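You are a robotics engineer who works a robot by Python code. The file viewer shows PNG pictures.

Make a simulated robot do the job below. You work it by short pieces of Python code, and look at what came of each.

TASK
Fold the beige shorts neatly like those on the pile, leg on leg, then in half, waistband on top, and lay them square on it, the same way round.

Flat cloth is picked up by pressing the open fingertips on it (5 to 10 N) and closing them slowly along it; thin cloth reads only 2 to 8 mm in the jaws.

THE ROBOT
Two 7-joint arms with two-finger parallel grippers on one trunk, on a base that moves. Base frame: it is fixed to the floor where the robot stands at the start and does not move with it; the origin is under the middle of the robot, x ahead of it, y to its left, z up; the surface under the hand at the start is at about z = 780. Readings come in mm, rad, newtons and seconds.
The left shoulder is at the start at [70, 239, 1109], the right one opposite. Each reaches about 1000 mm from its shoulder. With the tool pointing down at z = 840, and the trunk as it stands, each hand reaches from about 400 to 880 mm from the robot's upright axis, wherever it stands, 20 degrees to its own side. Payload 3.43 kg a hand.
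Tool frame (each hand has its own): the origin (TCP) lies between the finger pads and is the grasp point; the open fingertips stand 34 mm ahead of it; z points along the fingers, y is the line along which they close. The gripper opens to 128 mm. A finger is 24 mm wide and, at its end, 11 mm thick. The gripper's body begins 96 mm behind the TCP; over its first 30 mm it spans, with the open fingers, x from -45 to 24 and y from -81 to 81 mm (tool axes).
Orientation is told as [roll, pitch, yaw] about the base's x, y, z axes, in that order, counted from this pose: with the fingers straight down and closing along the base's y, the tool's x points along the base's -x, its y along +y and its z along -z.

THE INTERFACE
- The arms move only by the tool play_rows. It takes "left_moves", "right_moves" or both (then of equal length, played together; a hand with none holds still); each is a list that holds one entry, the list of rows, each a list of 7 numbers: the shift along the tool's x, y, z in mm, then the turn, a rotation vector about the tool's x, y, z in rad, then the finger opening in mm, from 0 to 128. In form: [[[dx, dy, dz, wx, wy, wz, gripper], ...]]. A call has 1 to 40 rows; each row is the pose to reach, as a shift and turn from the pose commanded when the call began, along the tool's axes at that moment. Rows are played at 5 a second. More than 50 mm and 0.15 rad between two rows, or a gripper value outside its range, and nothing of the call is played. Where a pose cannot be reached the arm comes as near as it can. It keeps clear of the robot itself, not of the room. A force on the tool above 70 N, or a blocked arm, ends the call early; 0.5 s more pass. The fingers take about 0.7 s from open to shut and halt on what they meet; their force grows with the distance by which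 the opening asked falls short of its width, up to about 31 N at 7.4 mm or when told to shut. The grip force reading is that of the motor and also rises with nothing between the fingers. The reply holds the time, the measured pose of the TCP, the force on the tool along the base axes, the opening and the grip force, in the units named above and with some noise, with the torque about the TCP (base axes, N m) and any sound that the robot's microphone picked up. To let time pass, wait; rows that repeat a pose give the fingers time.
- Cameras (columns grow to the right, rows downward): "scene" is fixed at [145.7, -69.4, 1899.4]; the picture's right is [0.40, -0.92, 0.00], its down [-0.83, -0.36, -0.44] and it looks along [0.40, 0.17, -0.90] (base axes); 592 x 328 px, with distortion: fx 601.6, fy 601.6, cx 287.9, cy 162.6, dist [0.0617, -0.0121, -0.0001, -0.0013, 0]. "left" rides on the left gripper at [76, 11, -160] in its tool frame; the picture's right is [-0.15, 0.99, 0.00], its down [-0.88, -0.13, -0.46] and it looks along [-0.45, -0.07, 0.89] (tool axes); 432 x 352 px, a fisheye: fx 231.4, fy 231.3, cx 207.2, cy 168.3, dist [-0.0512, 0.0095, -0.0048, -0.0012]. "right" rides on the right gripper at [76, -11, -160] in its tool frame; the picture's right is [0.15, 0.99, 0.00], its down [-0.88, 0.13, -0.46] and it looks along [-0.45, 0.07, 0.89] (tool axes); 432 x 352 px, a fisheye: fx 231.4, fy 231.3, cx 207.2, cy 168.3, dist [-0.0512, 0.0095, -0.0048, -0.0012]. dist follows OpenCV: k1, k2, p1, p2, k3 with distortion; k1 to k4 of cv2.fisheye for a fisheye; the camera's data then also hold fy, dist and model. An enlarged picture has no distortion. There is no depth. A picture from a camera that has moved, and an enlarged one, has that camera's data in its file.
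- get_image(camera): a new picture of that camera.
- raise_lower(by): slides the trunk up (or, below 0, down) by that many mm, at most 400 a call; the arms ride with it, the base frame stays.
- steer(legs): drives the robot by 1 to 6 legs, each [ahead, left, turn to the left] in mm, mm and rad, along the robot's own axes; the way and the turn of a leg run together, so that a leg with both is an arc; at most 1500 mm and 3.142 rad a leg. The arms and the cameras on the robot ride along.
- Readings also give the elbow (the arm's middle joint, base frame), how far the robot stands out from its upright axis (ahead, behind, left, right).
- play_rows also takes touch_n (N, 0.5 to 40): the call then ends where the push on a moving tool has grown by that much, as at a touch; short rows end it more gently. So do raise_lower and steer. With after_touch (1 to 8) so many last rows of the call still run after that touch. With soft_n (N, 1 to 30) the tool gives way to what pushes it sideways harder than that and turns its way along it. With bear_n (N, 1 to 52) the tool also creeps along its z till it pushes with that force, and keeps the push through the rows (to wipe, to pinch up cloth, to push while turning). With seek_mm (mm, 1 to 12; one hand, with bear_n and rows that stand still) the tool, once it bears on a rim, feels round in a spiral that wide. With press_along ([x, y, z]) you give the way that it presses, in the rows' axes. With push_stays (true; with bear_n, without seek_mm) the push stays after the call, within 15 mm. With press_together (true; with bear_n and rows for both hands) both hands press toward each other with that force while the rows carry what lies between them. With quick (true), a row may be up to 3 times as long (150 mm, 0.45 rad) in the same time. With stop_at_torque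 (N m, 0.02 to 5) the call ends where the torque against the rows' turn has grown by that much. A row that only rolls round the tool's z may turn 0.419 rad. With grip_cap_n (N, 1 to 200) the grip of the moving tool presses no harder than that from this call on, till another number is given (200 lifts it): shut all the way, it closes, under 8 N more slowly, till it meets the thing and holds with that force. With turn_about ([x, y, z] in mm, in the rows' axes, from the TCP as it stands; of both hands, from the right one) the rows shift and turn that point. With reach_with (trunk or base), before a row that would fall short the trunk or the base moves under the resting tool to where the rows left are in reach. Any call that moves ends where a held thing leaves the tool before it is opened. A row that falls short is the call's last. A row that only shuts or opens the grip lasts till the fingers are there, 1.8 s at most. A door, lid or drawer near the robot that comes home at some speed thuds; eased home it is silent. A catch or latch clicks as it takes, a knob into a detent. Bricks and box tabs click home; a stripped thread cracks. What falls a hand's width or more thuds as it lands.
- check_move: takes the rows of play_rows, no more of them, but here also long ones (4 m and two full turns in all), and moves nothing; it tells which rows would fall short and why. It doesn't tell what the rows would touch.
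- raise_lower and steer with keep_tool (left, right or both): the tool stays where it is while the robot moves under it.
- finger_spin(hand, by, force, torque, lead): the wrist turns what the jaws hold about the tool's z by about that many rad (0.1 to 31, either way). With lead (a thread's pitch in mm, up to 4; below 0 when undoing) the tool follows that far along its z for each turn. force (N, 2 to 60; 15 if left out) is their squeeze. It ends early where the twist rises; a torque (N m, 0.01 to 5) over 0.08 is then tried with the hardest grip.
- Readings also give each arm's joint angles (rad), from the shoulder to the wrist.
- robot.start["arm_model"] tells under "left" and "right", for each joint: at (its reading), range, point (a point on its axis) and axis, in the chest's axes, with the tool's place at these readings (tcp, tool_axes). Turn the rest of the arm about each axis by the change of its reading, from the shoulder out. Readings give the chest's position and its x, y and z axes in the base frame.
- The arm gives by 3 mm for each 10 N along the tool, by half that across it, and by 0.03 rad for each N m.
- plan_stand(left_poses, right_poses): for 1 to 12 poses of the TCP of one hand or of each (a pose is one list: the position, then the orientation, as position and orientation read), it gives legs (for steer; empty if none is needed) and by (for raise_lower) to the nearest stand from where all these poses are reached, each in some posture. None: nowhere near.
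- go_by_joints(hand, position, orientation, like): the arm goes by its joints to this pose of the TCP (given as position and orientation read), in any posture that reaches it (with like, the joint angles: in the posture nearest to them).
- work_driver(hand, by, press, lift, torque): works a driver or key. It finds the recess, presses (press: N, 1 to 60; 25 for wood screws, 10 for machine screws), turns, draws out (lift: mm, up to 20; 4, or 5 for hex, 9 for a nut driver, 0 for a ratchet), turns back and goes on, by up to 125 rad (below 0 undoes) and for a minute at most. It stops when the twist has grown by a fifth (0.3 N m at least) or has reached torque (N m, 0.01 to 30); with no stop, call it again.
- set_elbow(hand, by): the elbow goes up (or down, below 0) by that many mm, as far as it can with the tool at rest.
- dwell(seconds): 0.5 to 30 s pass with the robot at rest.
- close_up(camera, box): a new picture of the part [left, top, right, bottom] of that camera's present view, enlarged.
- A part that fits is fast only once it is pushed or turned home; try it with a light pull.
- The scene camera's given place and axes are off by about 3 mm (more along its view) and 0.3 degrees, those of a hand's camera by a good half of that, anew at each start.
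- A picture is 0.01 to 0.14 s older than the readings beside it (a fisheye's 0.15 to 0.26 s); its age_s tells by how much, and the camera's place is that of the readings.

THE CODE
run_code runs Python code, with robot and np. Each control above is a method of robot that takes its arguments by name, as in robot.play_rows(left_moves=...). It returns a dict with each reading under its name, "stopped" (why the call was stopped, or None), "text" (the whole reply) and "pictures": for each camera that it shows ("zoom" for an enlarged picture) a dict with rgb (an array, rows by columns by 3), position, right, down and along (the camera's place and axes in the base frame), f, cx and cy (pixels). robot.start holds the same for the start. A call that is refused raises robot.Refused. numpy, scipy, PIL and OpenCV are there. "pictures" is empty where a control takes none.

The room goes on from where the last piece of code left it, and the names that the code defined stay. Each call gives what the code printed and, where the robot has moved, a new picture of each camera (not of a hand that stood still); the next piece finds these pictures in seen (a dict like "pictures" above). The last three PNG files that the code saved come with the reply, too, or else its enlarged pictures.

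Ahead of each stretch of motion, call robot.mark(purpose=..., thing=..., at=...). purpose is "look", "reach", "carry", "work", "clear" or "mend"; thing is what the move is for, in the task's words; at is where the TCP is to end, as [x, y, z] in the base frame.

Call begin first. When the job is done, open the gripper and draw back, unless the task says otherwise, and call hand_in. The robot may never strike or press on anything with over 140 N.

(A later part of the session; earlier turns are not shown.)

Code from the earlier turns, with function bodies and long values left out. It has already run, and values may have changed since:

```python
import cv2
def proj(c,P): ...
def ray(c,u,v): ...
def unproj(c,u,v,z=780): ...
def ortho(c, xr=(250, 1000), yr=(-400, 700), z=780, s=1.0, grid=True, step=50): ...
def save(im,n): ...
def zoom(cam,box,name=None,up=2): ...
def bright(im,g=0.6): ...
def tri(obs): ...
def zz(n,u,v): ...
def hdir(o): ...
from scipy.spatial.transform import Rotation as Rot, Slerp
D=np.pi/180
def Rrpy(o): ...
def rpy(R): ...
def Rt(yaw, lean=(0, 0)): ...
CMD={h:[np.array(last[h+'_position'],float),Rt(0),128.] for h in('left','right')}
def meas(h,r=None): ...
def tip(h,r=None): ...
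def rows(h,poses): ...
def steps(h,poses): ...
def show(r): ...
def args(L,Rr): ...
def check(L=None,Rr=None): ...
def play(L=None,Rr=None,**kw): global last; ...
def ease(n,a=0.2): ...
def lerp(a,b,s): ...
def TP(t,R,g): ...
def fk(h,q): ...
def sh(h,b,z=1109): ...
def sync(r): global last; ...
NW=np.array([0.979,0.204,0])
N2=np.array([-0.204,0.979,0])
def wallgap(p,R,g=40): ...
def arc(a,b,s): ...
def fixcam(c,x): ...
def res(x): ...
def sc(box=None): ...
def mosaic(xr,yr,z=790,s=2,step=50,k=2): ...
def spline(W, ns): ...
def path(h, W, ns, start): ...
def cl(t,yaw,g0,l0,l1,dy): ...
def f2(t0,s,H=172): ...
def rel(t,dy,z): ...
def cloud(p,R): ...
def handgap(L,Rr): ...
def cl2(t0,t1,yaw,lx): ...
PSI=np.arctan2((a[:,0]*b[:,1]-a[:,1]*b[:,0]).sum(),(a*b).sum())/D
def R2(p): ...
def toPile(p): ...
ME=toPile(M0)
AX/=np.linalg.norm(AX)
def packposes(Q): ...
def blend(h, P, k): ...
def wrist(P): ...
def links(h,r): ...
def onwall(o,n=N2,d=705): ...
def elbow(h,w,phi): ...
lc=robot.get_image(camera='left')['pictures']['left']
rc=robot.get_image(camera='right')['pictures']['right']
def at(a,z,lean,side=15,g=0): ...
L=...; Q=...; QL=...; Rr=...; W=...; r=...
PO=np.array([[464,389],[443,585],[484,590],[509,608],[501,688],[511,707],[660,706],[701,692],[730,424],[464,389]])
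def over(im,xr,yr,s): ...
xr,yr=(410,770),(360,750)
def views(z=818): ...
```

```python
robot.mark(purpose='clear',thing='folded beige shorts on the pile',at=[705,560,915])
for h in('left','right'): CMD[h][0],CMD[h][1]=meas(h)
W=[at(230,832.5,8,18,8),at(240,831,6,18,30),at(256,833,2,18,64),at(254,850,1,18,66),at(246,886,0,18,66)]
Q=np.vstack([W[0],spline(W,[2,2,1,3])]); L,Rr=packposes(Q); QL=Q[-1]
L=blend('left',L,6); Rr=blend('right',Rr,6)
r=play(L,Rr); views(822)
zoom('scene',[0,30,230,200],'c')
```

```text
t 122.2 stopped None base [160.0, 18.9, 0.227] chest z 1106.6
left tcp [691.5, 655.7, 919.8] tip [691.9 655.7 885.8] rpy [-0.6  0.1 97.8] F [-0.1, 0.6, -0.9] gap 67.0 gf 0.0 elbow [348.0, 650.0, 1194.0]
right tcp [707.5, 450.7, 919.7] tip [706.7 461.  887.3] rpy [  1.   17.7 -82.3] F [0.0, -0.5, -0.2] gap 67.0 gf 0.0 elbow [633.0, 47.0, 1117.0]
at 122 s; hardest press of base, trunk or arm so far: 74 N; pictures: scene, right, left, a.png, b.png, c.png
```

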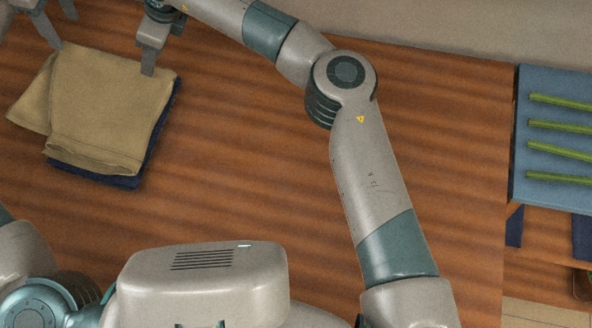

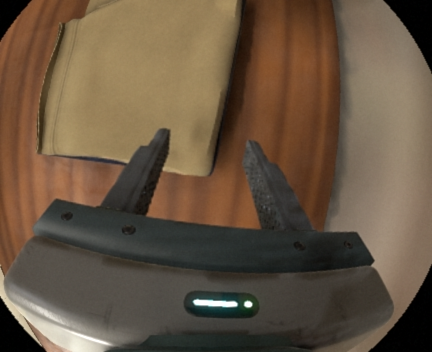

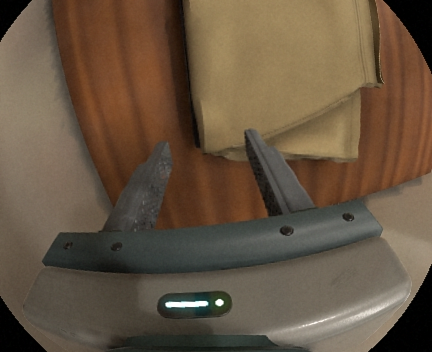

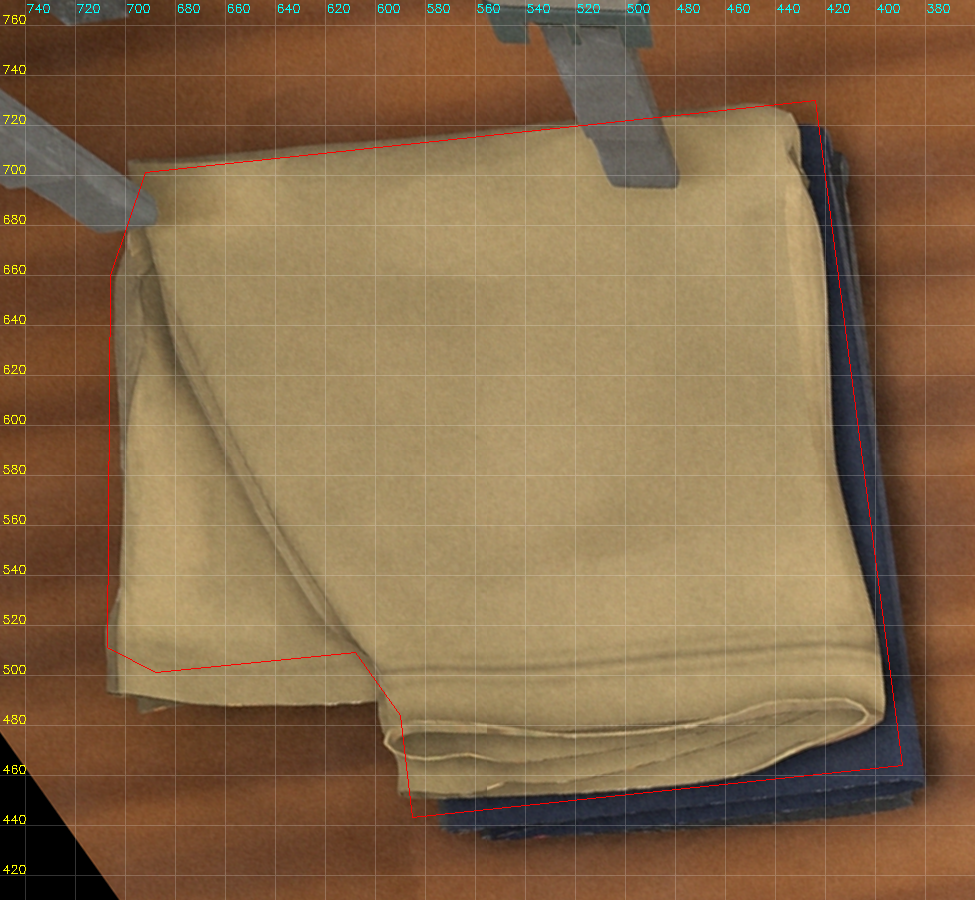

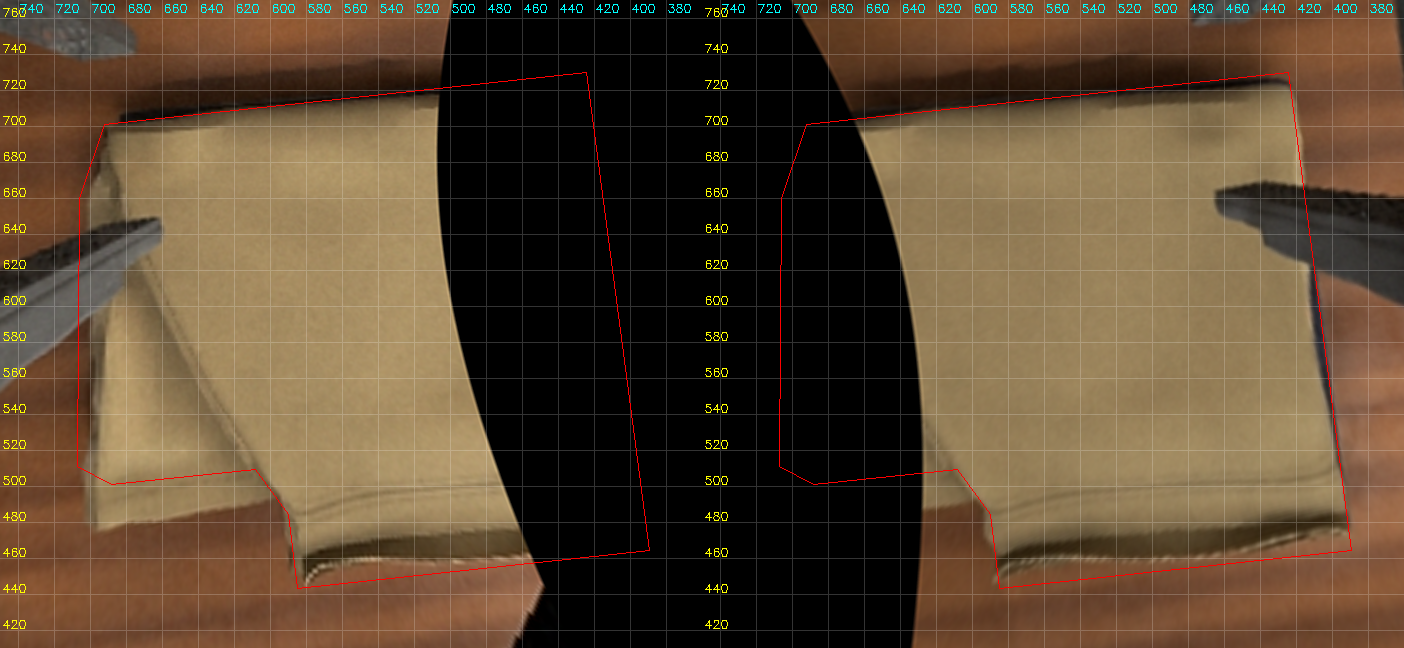

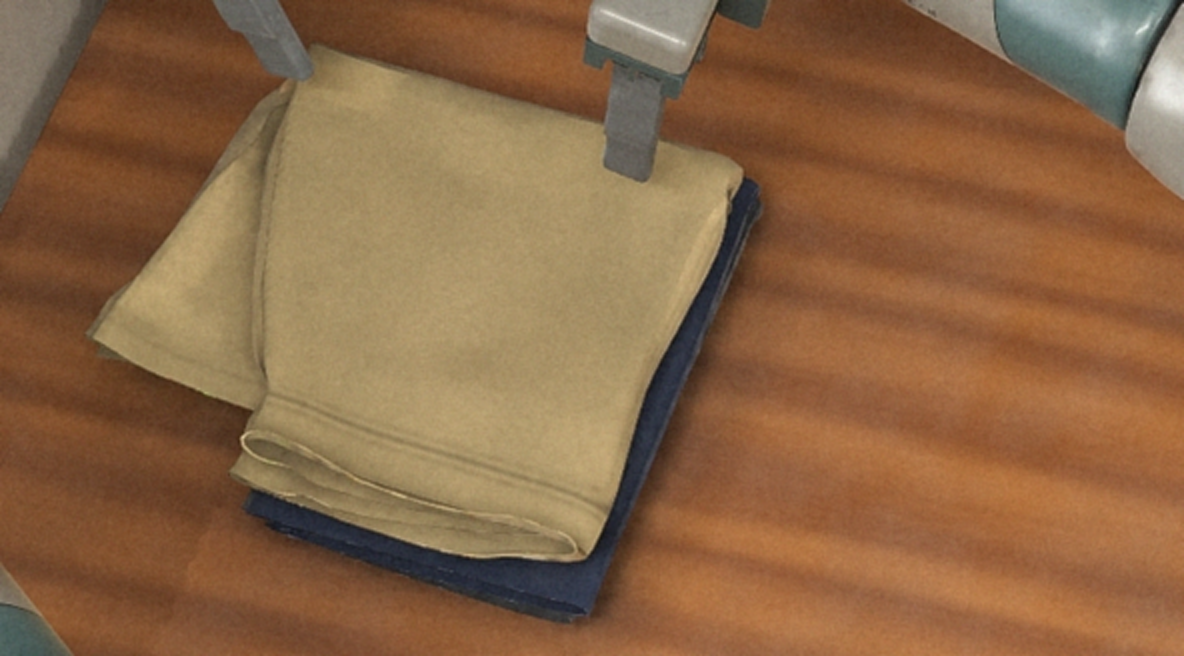

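```python
robot.mark(purpose='work',thing='pat the waistband flat',at=[466,491,845])
for h in('left','right'): CMD[h][0],CMD[h][1]=meas(h)
ns=[12,3,3]
sR=[PSI-178.5,-18*np.sin(PSI*D)*0+18*np.cos(PSI*D),18*np.sin(PSI*D)]
Rr=path('right',[[510,490,878,0,0,1,124],[480,492,843,5,0,0,128],[468,491,816,5,0,0,128]],ns,sR)
L=path('left',[[690,620,935,PSI+1.5,0,0,110],[688,612,942,PSI+1.5,0,0,124],[688,610,944,PSI+1.5,0,0,128]],ns,[PSI+1.5,0,0])
print(min(handgap(L,Rr)),wrist(L[-1])); check(L,Rr)
r=play(L,Rr)
r=play(None,[(CMD['right'][0]-AX[0]*np.array([1,0,0])*d,CMD['right'][1],128) for d in(1,2,3,3,3)],bear_n=8)
zoom('right',[110,60,330,220],'b'); zoom('scene',[0,30,230,200],'c')
```

```text
23 [ 688.  610. 1214.]
left 18 max step 6.3 mm 0.011 rad
right 18 max step 21.4 mm 0.191 rad
right hand would fall short: row 4, 5, 6, 7, 8, 9, 10, 11, 12, 13, 14, 15, 16, 17, 18 (row 4: joint 2 at its end (1 is at the shoulder); short by 16.0 mm and 0.122 rad; no clear posture reaches the last pose from here; it does with the base 0.0 mm ahead and 100.0 to the left; it does with the tool turned by [0.332, 0.401, 0.0] rad about the base axes; with reach_with the robot looks for a place from which the rows are in reach)
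Traceback (most recent call last):
  File "code63", line 9, in <module>
    r=play(L,Rr)
  File "code8", line 39, in play
    r=robot.play_rows(**args(L,Rr),**kw); last=r
Refused: row 1 steps farther than a row can; nothing moved
at 122 s; hardest press of base, trunk or arm so far: 74 N; pictures: scene
```

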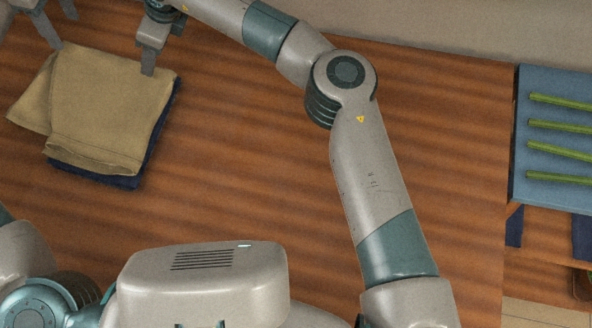

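```python
def RP(side,back): return Rot.from_euler('z',PSI*D).as_matrix()@Rt(-178.5,(side,back))
def rpath(W,ns,start):
    p,R,g=CMD['right']; Q=spline([[*(p+34*R[:,2]),*start,g]]+W,ns)
    return [TP(q[:3],RP(q[3],q[4]),float(np.clip(q[5],0,128))) for q in Q]
ns=[9,3,2,2,1]
Rr=rpath([[510,555,880,44,10,6],[474,571,847,46,12,4],[466,570,829,46,12,4],[459,569,816,46,12,4],[459,569,815.5,46,12,4]],ns,[18,0])
L=path('left',[[690,628,930,PSI+1.5,0,0,110],[690,625,936,PSI+1.5,0,0,120],[690,624,938,PSI+1.5,0,0,124],[690,624,939,PSI+1.5,0,0,128],[690,624,939,PSI+1.5,0,0,128]],ns,[PSI+1.5,0,0])
print(handgap(L,Rr),wrist(L[-1]),wrist(Rr[-1]),cloud(*Rr[-1][:2])[:-8,2].min()); check(L,Rr)
```

```text
[51, 44, 36, 38, 48, 61, 75, 84, 85, 86, 90, 97, 104, 111, 119, 123, 123] [ 690.  624. 1209.] [529.7 382.8 997.8] 857.3637560228
left 17 max step 8.2 mm 0.011 rad
right 17 max step 29.3 mm 0.088 rad
every row is in reach
at 122 s; hardest press of base, trunk or arm so far: 74 N; pictures: scene
```

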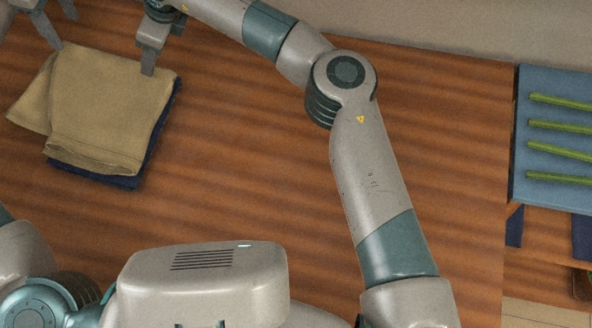

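```python
robot.mark(purpose='work',thing='pat the waistband flat',at=[466,546,839])
r=play(L,Rr); print(r['text'][-260:])
zoom('right',[110,40,330,220],'b'); zoom('left',[300,0,432,160],'a'); zoom('scene',[20,110,170,200],'c')
```

```text
t 126.6 stopped None base [160.0, 18.8, 0.227] chest z 1106.7
left tcp [690.0, 623.3, 973.6] tip [689.8 623.3 939.6] rpy [ 0.3 -0.1 97.8] F [0.4, 0.1, -0.6] gap 128.0 gf 0.1 elbow [350.0, 644.0, 1217.0]
right tcp [470.4, 544.3, 849.0] tip [461.7 568.3 826.6] rpy [-13.4  47.3 -88. ] F [7.7, -2.2, 22.1] gap 5.5 gf 1.3 elbow [610.0, 49.0, 985.0]
ding: [160.0, 18.8, 0.227]
stands out: [740.0, 300.0, 650.0, 310.0]
chest position: [162.6, 20.6, 1106.7]
chest axes: [[0.9746, 0.2239, -0.0034], [-0.2239, 0.9746, -0.001], [0.0031, 0.0017, 1.0]]
hardest press of base, trunk or arm so far: 74 N
stops so far: 3
at 127 s; hardest press of base, trunk or arm so far: 74 N; pictures: scene, right, left, b.png, a.png, c.png
```

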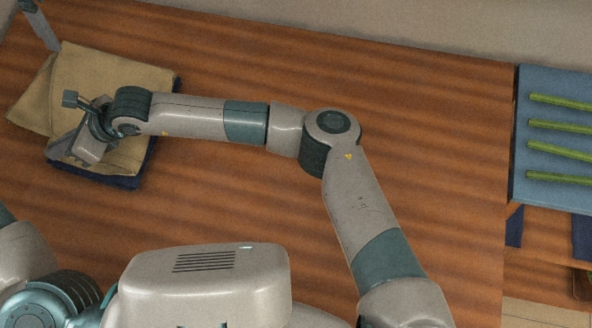

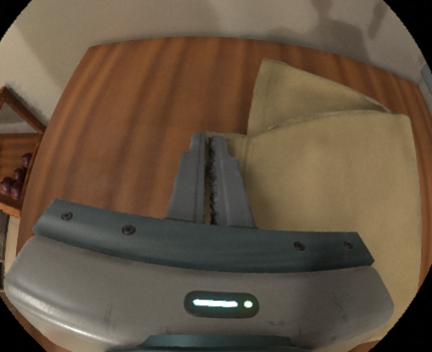

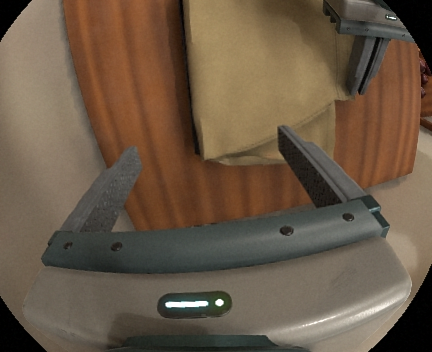

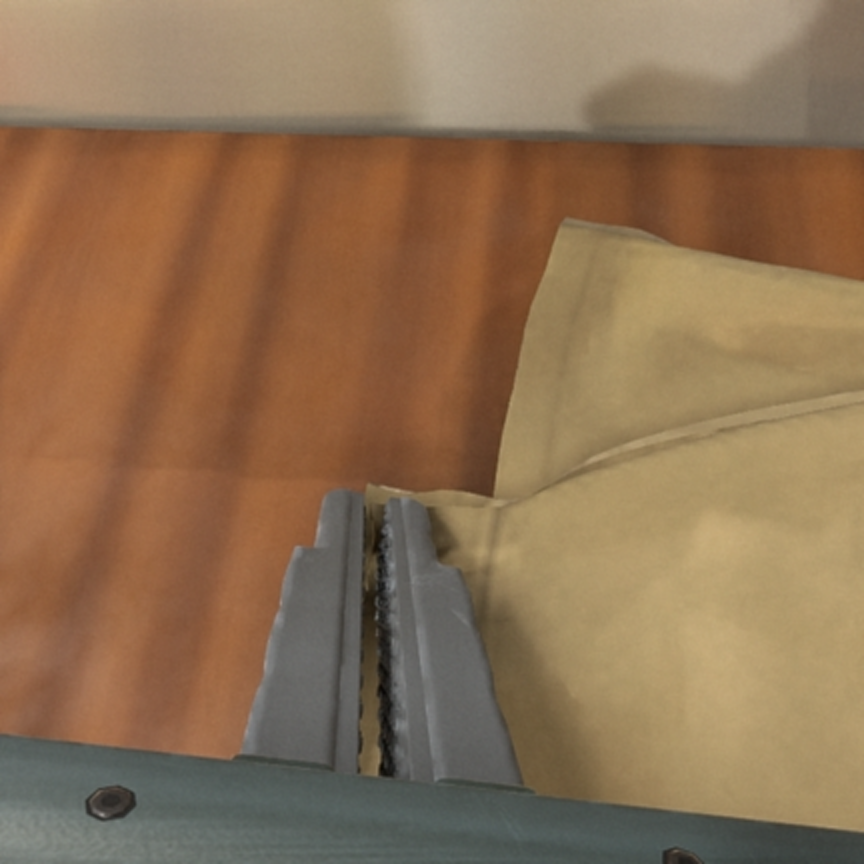

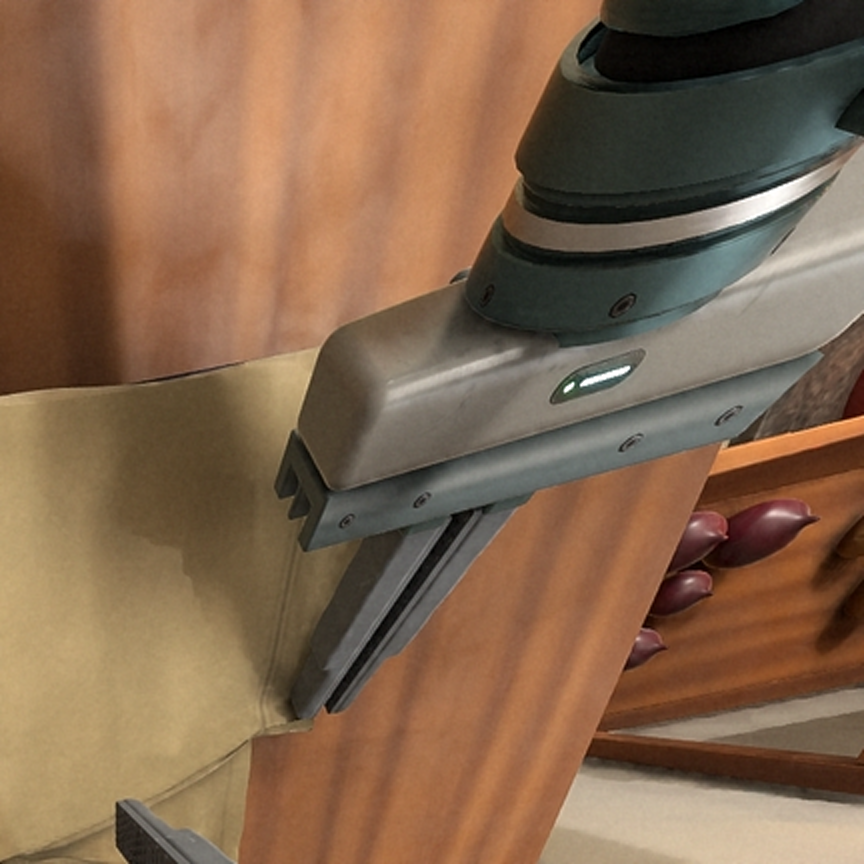

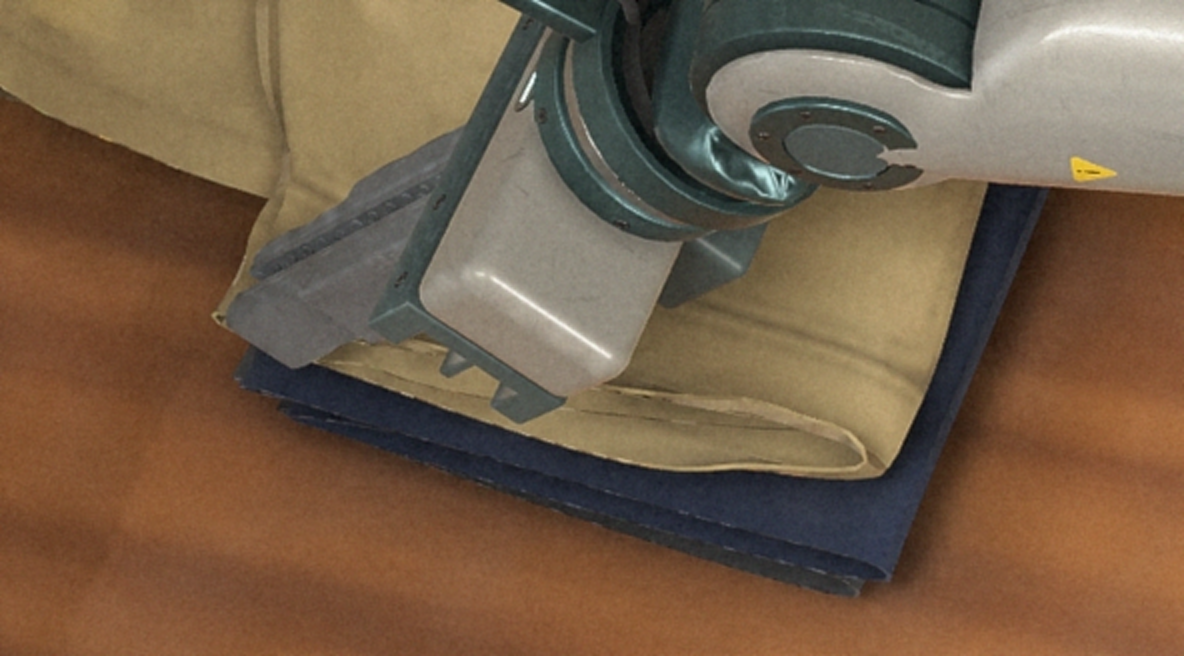

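```python
CMD['right']=[np.array(Rr[-1][0]),Rr[-1][1],4.]
Rr=rpath([[464,562,856,44,12,4],[494,440,858,27,10,4],[488,428,842,25,10,4],[480,426,829,25,10,4],[474,425,820.5,25,10,4],[474,425,820,25,10,4]],[3,5,2,2,2,1],[46,12])
robot.mark(purpose='work',thing='pat the waistband flat',at=[481,411,850])
check(None,Rr); r=play(None,Rr); CMD['right']=[np.array(Rr[-1][0]),Rr[-1][1],4.]
zoom('right',[110,0,330,200],'b'); zoom('scene',[20,110,170,200],'c')
```

```text
right 15 max step 32.0 mm 0.078 rad
every row is in reach
t 130.3 stopped None base [160.0, 18.9, 0.227] chest z 1107.3
left tcp [690.2, 624.1, 973.0] tip [690.  624.1 939. ] rpy [ 0.3 -0.1 97.8] F [0.5, 0.6, -0.4] gap 128.0 gf 0.1 elbow [350.0, 644.0, 1217.0]
right tcp [481.3, 410.6, 851.9] tip [474.2 424.1 821.5] rpy [ -9.8  25.  -84.5] F [1.6, -0.7, 6.2] gap 4.1 gf 0.1 elbow [654.9, 1.0, 1043.0]
at 130 s; hardest press of base, trunk or arm so far: 74 N; pictures: scene, right, b.png, c.png
```

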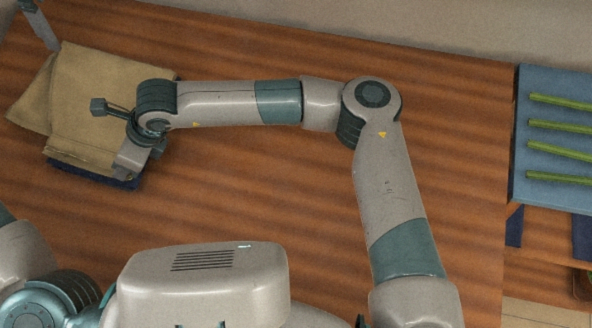

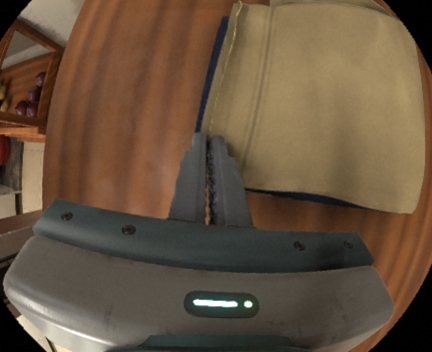

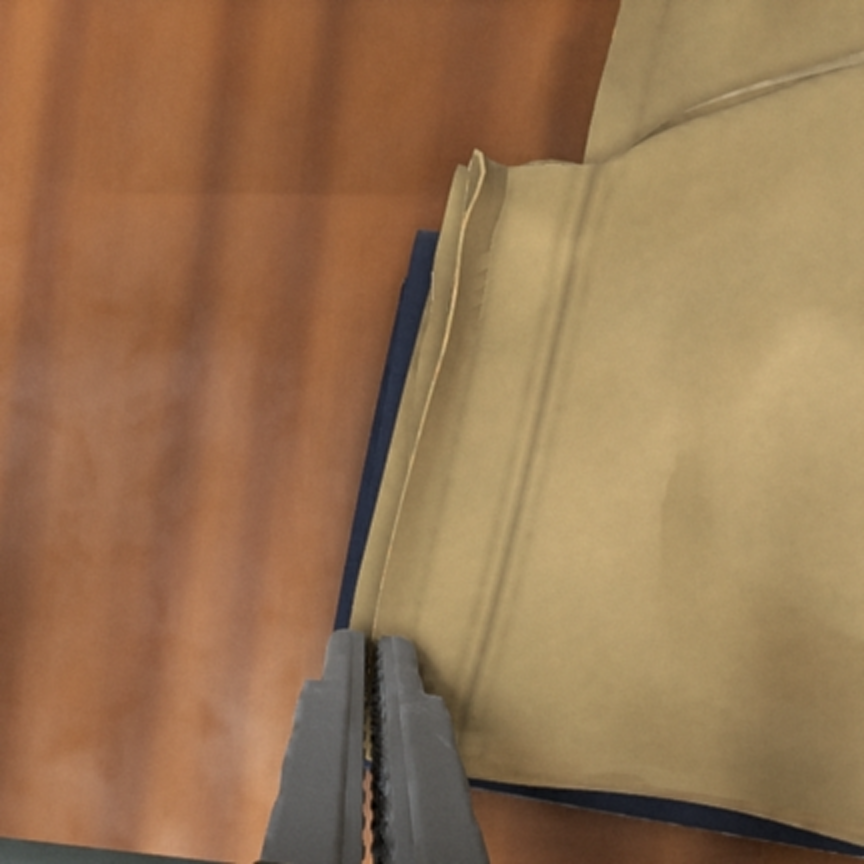

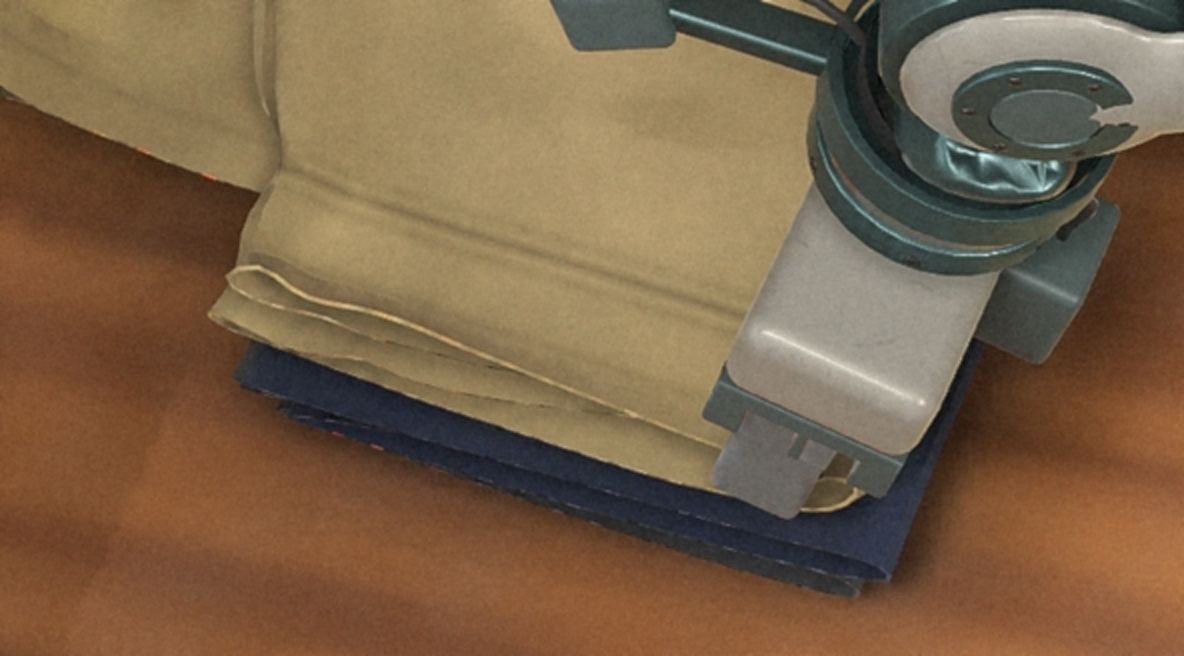

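```python
robot.mark(purpose='clear',thing='pile with the beige shorts',at=[520,190,975])
Rr=rpath([[477,418,862,25,10,6],[500,320,925,16,5,70],[520,200,945,8,0,128]],[3,4,5],[25,10])
check(None,Rr); r=play(None,Rr); print(r['text'][-200:])
save(over(mosaic(xr,yr,824,2.5,20),xr,yr,2.5),'a.png')
zoom('scene',[0,30,230,200],'c'); zoom('right',[150,0,400,110],'b')
```

```text
right 12 max step 34.6 mm 0.059 rad
every row is in reach
t 133.8 stopped None base [160.0, 18.9, 0.227] chest z 1107.2
left tcp [690.2, 624.4, 972.8] tip [690.  624.4 938.8] rpy [ 0.3  0.  97.8] F [0.4, 0.4, -0.2] gap 128.0 gf 0.0 elbow [350.0, 644.0, 1217.0]
right tcp [520.7, 194.6, 978.7] tip [520.2 199.2 945. ] rpy [  0.2   7.8 -81.9] F [0.0, 0.0, -0.1] gap 128.0 gf 0.0 elbow [699.0, -125.0, 1176.0]
340.0]
chest position: [163.2, 21.6, 1107.2]
chest axes: [[0.9746, 0.2239, -0.0041], [-0.2239, 0.9746, -0.0018], [0.0036, 0.0027, 1.0]]
hardest press of base, trunk or arm so far: 74 N
stops so far: 3
at 134 s; hardest press of base, trunk or arm so far: 74 N; pictures: scene, right, a.png, c.png, b.png
```

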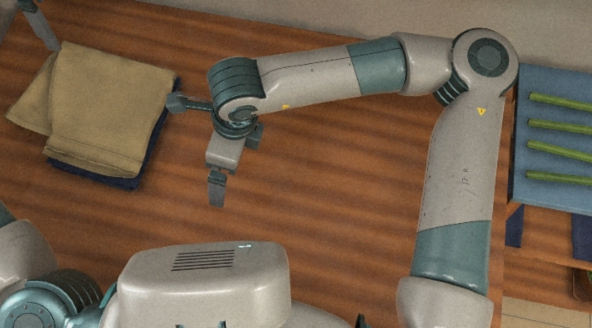

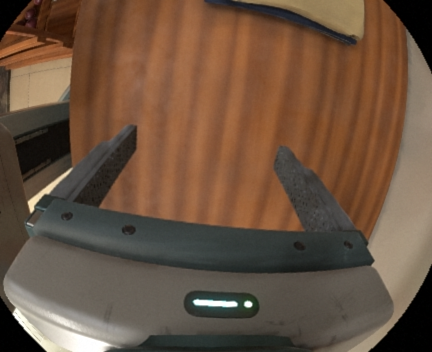

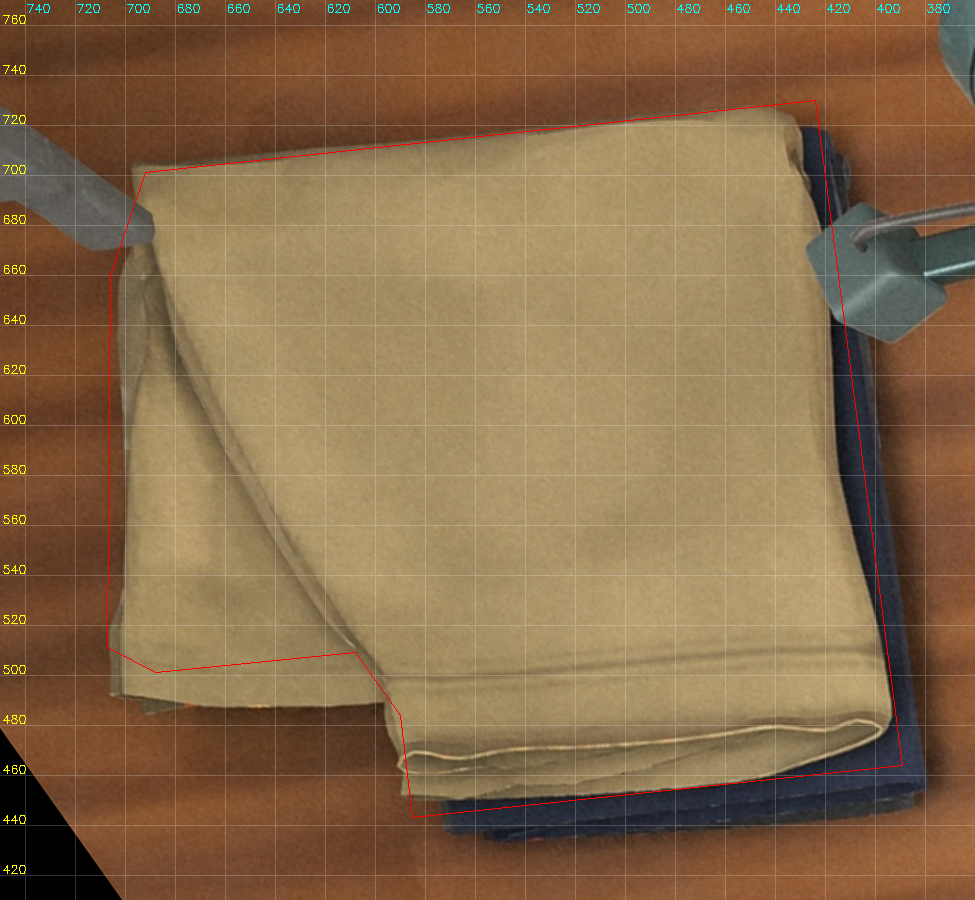

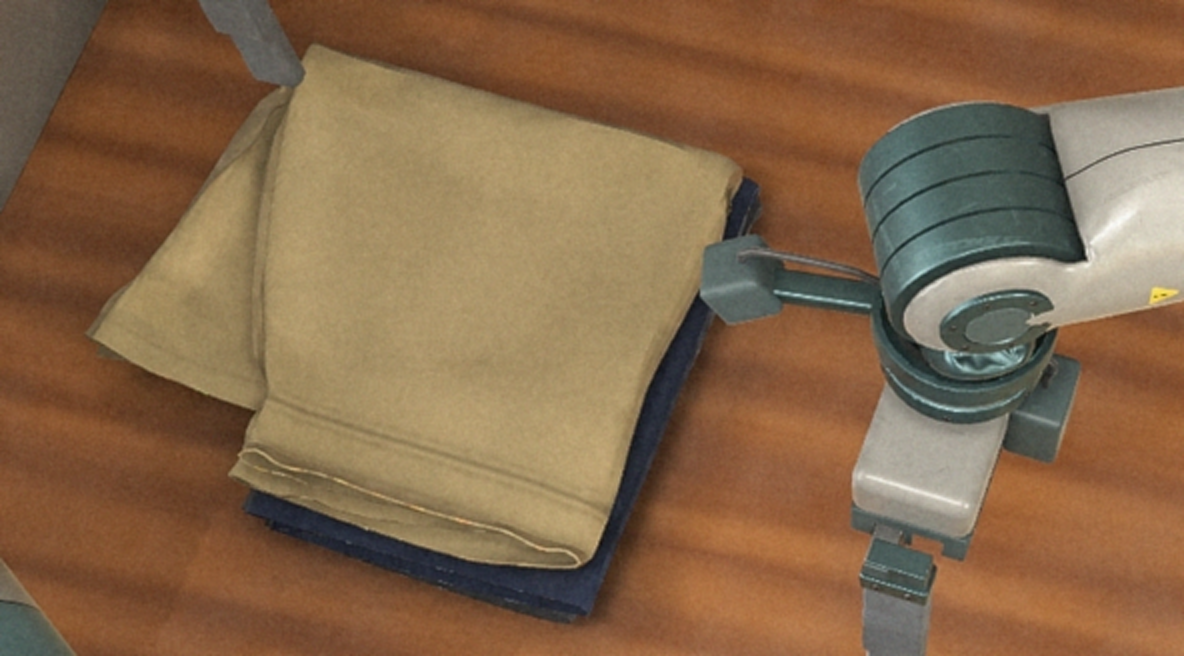

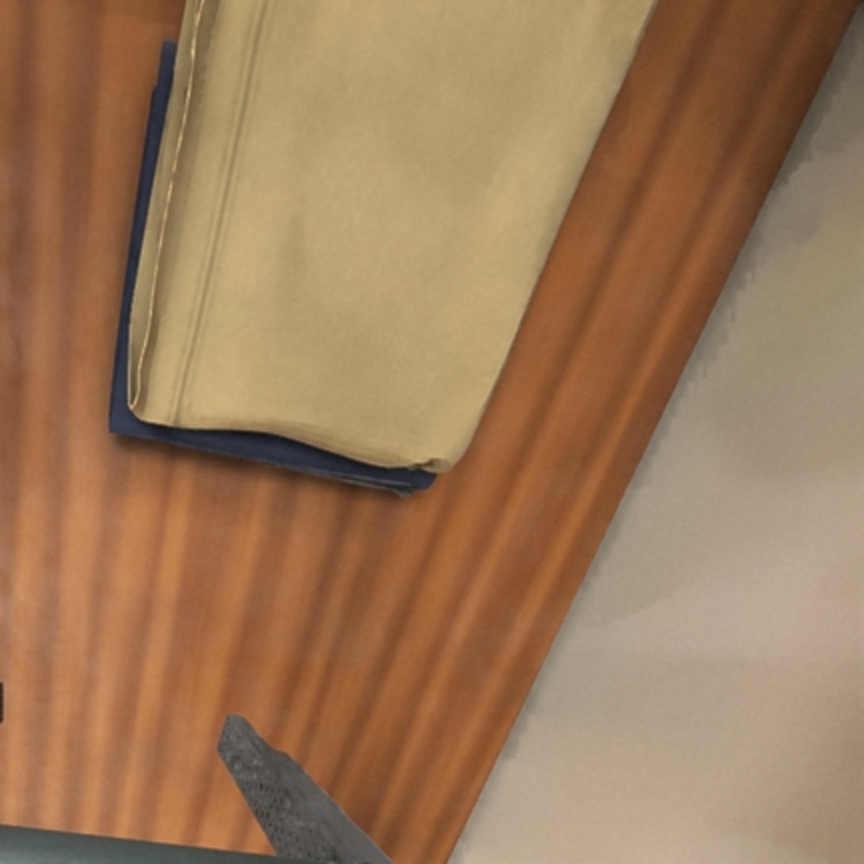

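```python
robot.mark(purpose='clear',thing='pile with the beige shorts',at=[740,320,975])
CMD['left'][0]=meas('left')[0]; p0=CMD['left'][0].copy()
L=[(lerp(p0,[740,320,975],s),CMD['left'][1],128) for s in ease(10,0.3)]
print(handgap(L,[CMD['right']]*10),wrist(L[-1])); check(L)
r=play(L); print(r['text'][-160:])
zoom('scene',[0,30,230,200],'c'); zoom('left',[130,60,432,240],'b')
```

```text
[267, 248, 221, 198, 181, 157, 136, 121, 102, 94] [ 740.  320. 1211.]
left 10 max step 39.0 mm 0.000 rad
every row is in reach
t 136.4 stopped None base [160.0, 18.9, 0.227] chest z 1106.6
left tcp [740.3, 319.9, 975.2] tip [740.1 319.9 941.2] rpy [ 0.3 -0.1 97.8] F [-0.2, 0.8, 0.6] gap 128.0 gf 0.1 elbow [477.0, 528.0, 1264.0]
right tcp [521.0, 194.7, 977.9] tip [520.5 199.3 944.2] rpy [  0.2   7.8 -81.9] F [-0.2, 0.3, 0.0] gap 128.0 gf 0.0 elbow [698.0, -124.0, 1175.0]
106.6]
chest axes: [[0.9746, 0.224, -0.0044], [-0.224, 0.9746, -0.0009], [0.0041, 0.0019, 1.0]]
hardest press of base, trunk or arm so far: 74 N
stops so far: 3
at 136 s; hardest press of base, trunk or arm so far: 74 N; pictures: scene, left, c.png, b.png
```

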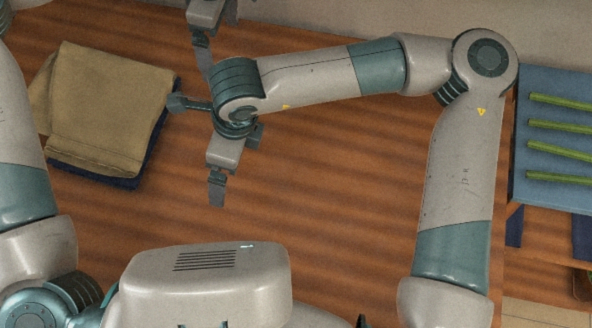

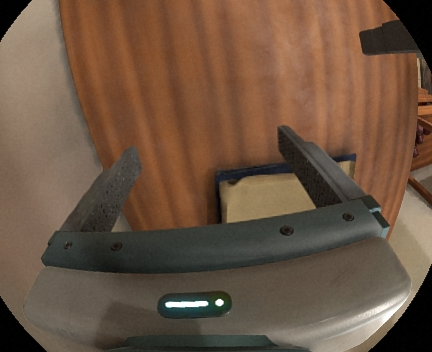

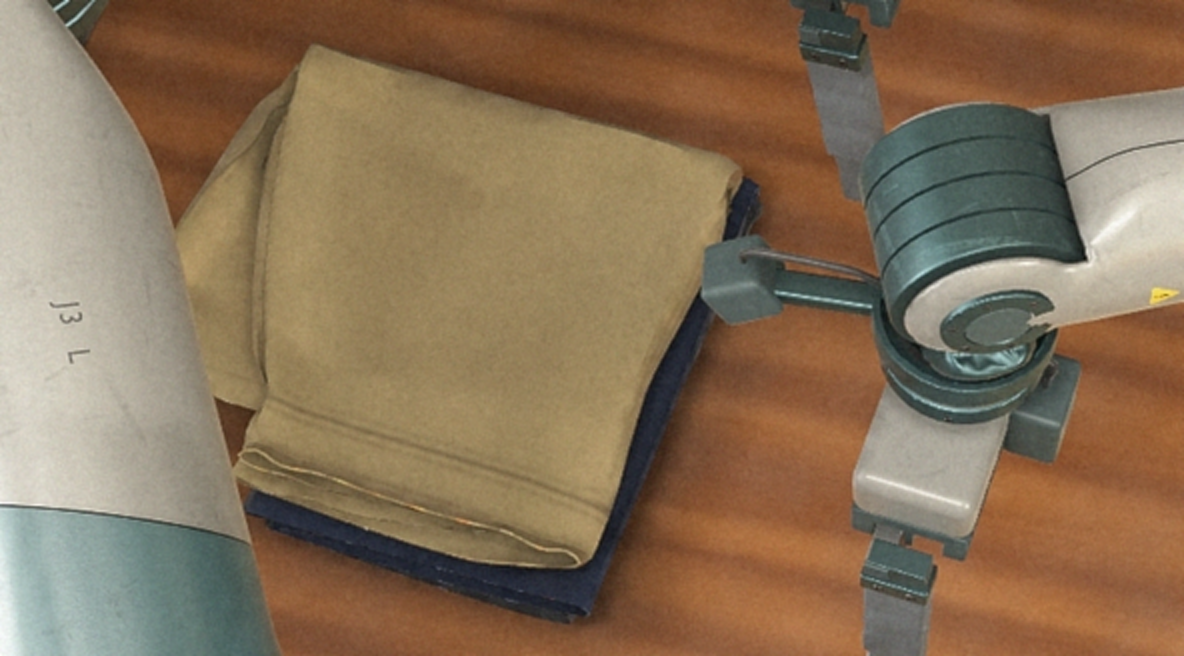

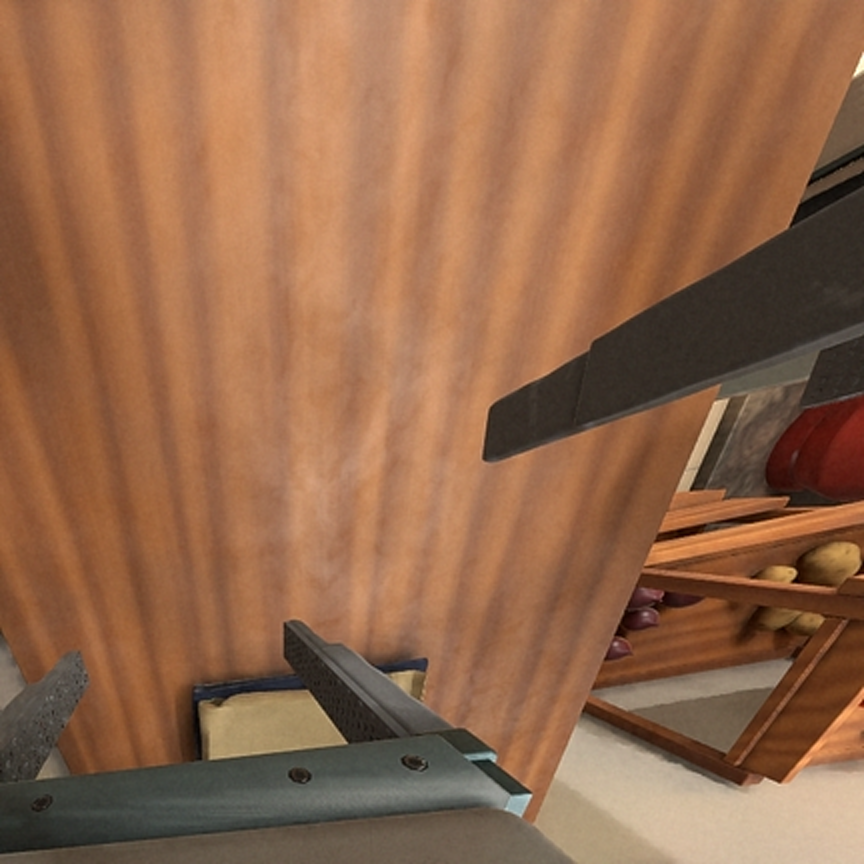

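Request:
hand_in()

```text
Handed in.
```

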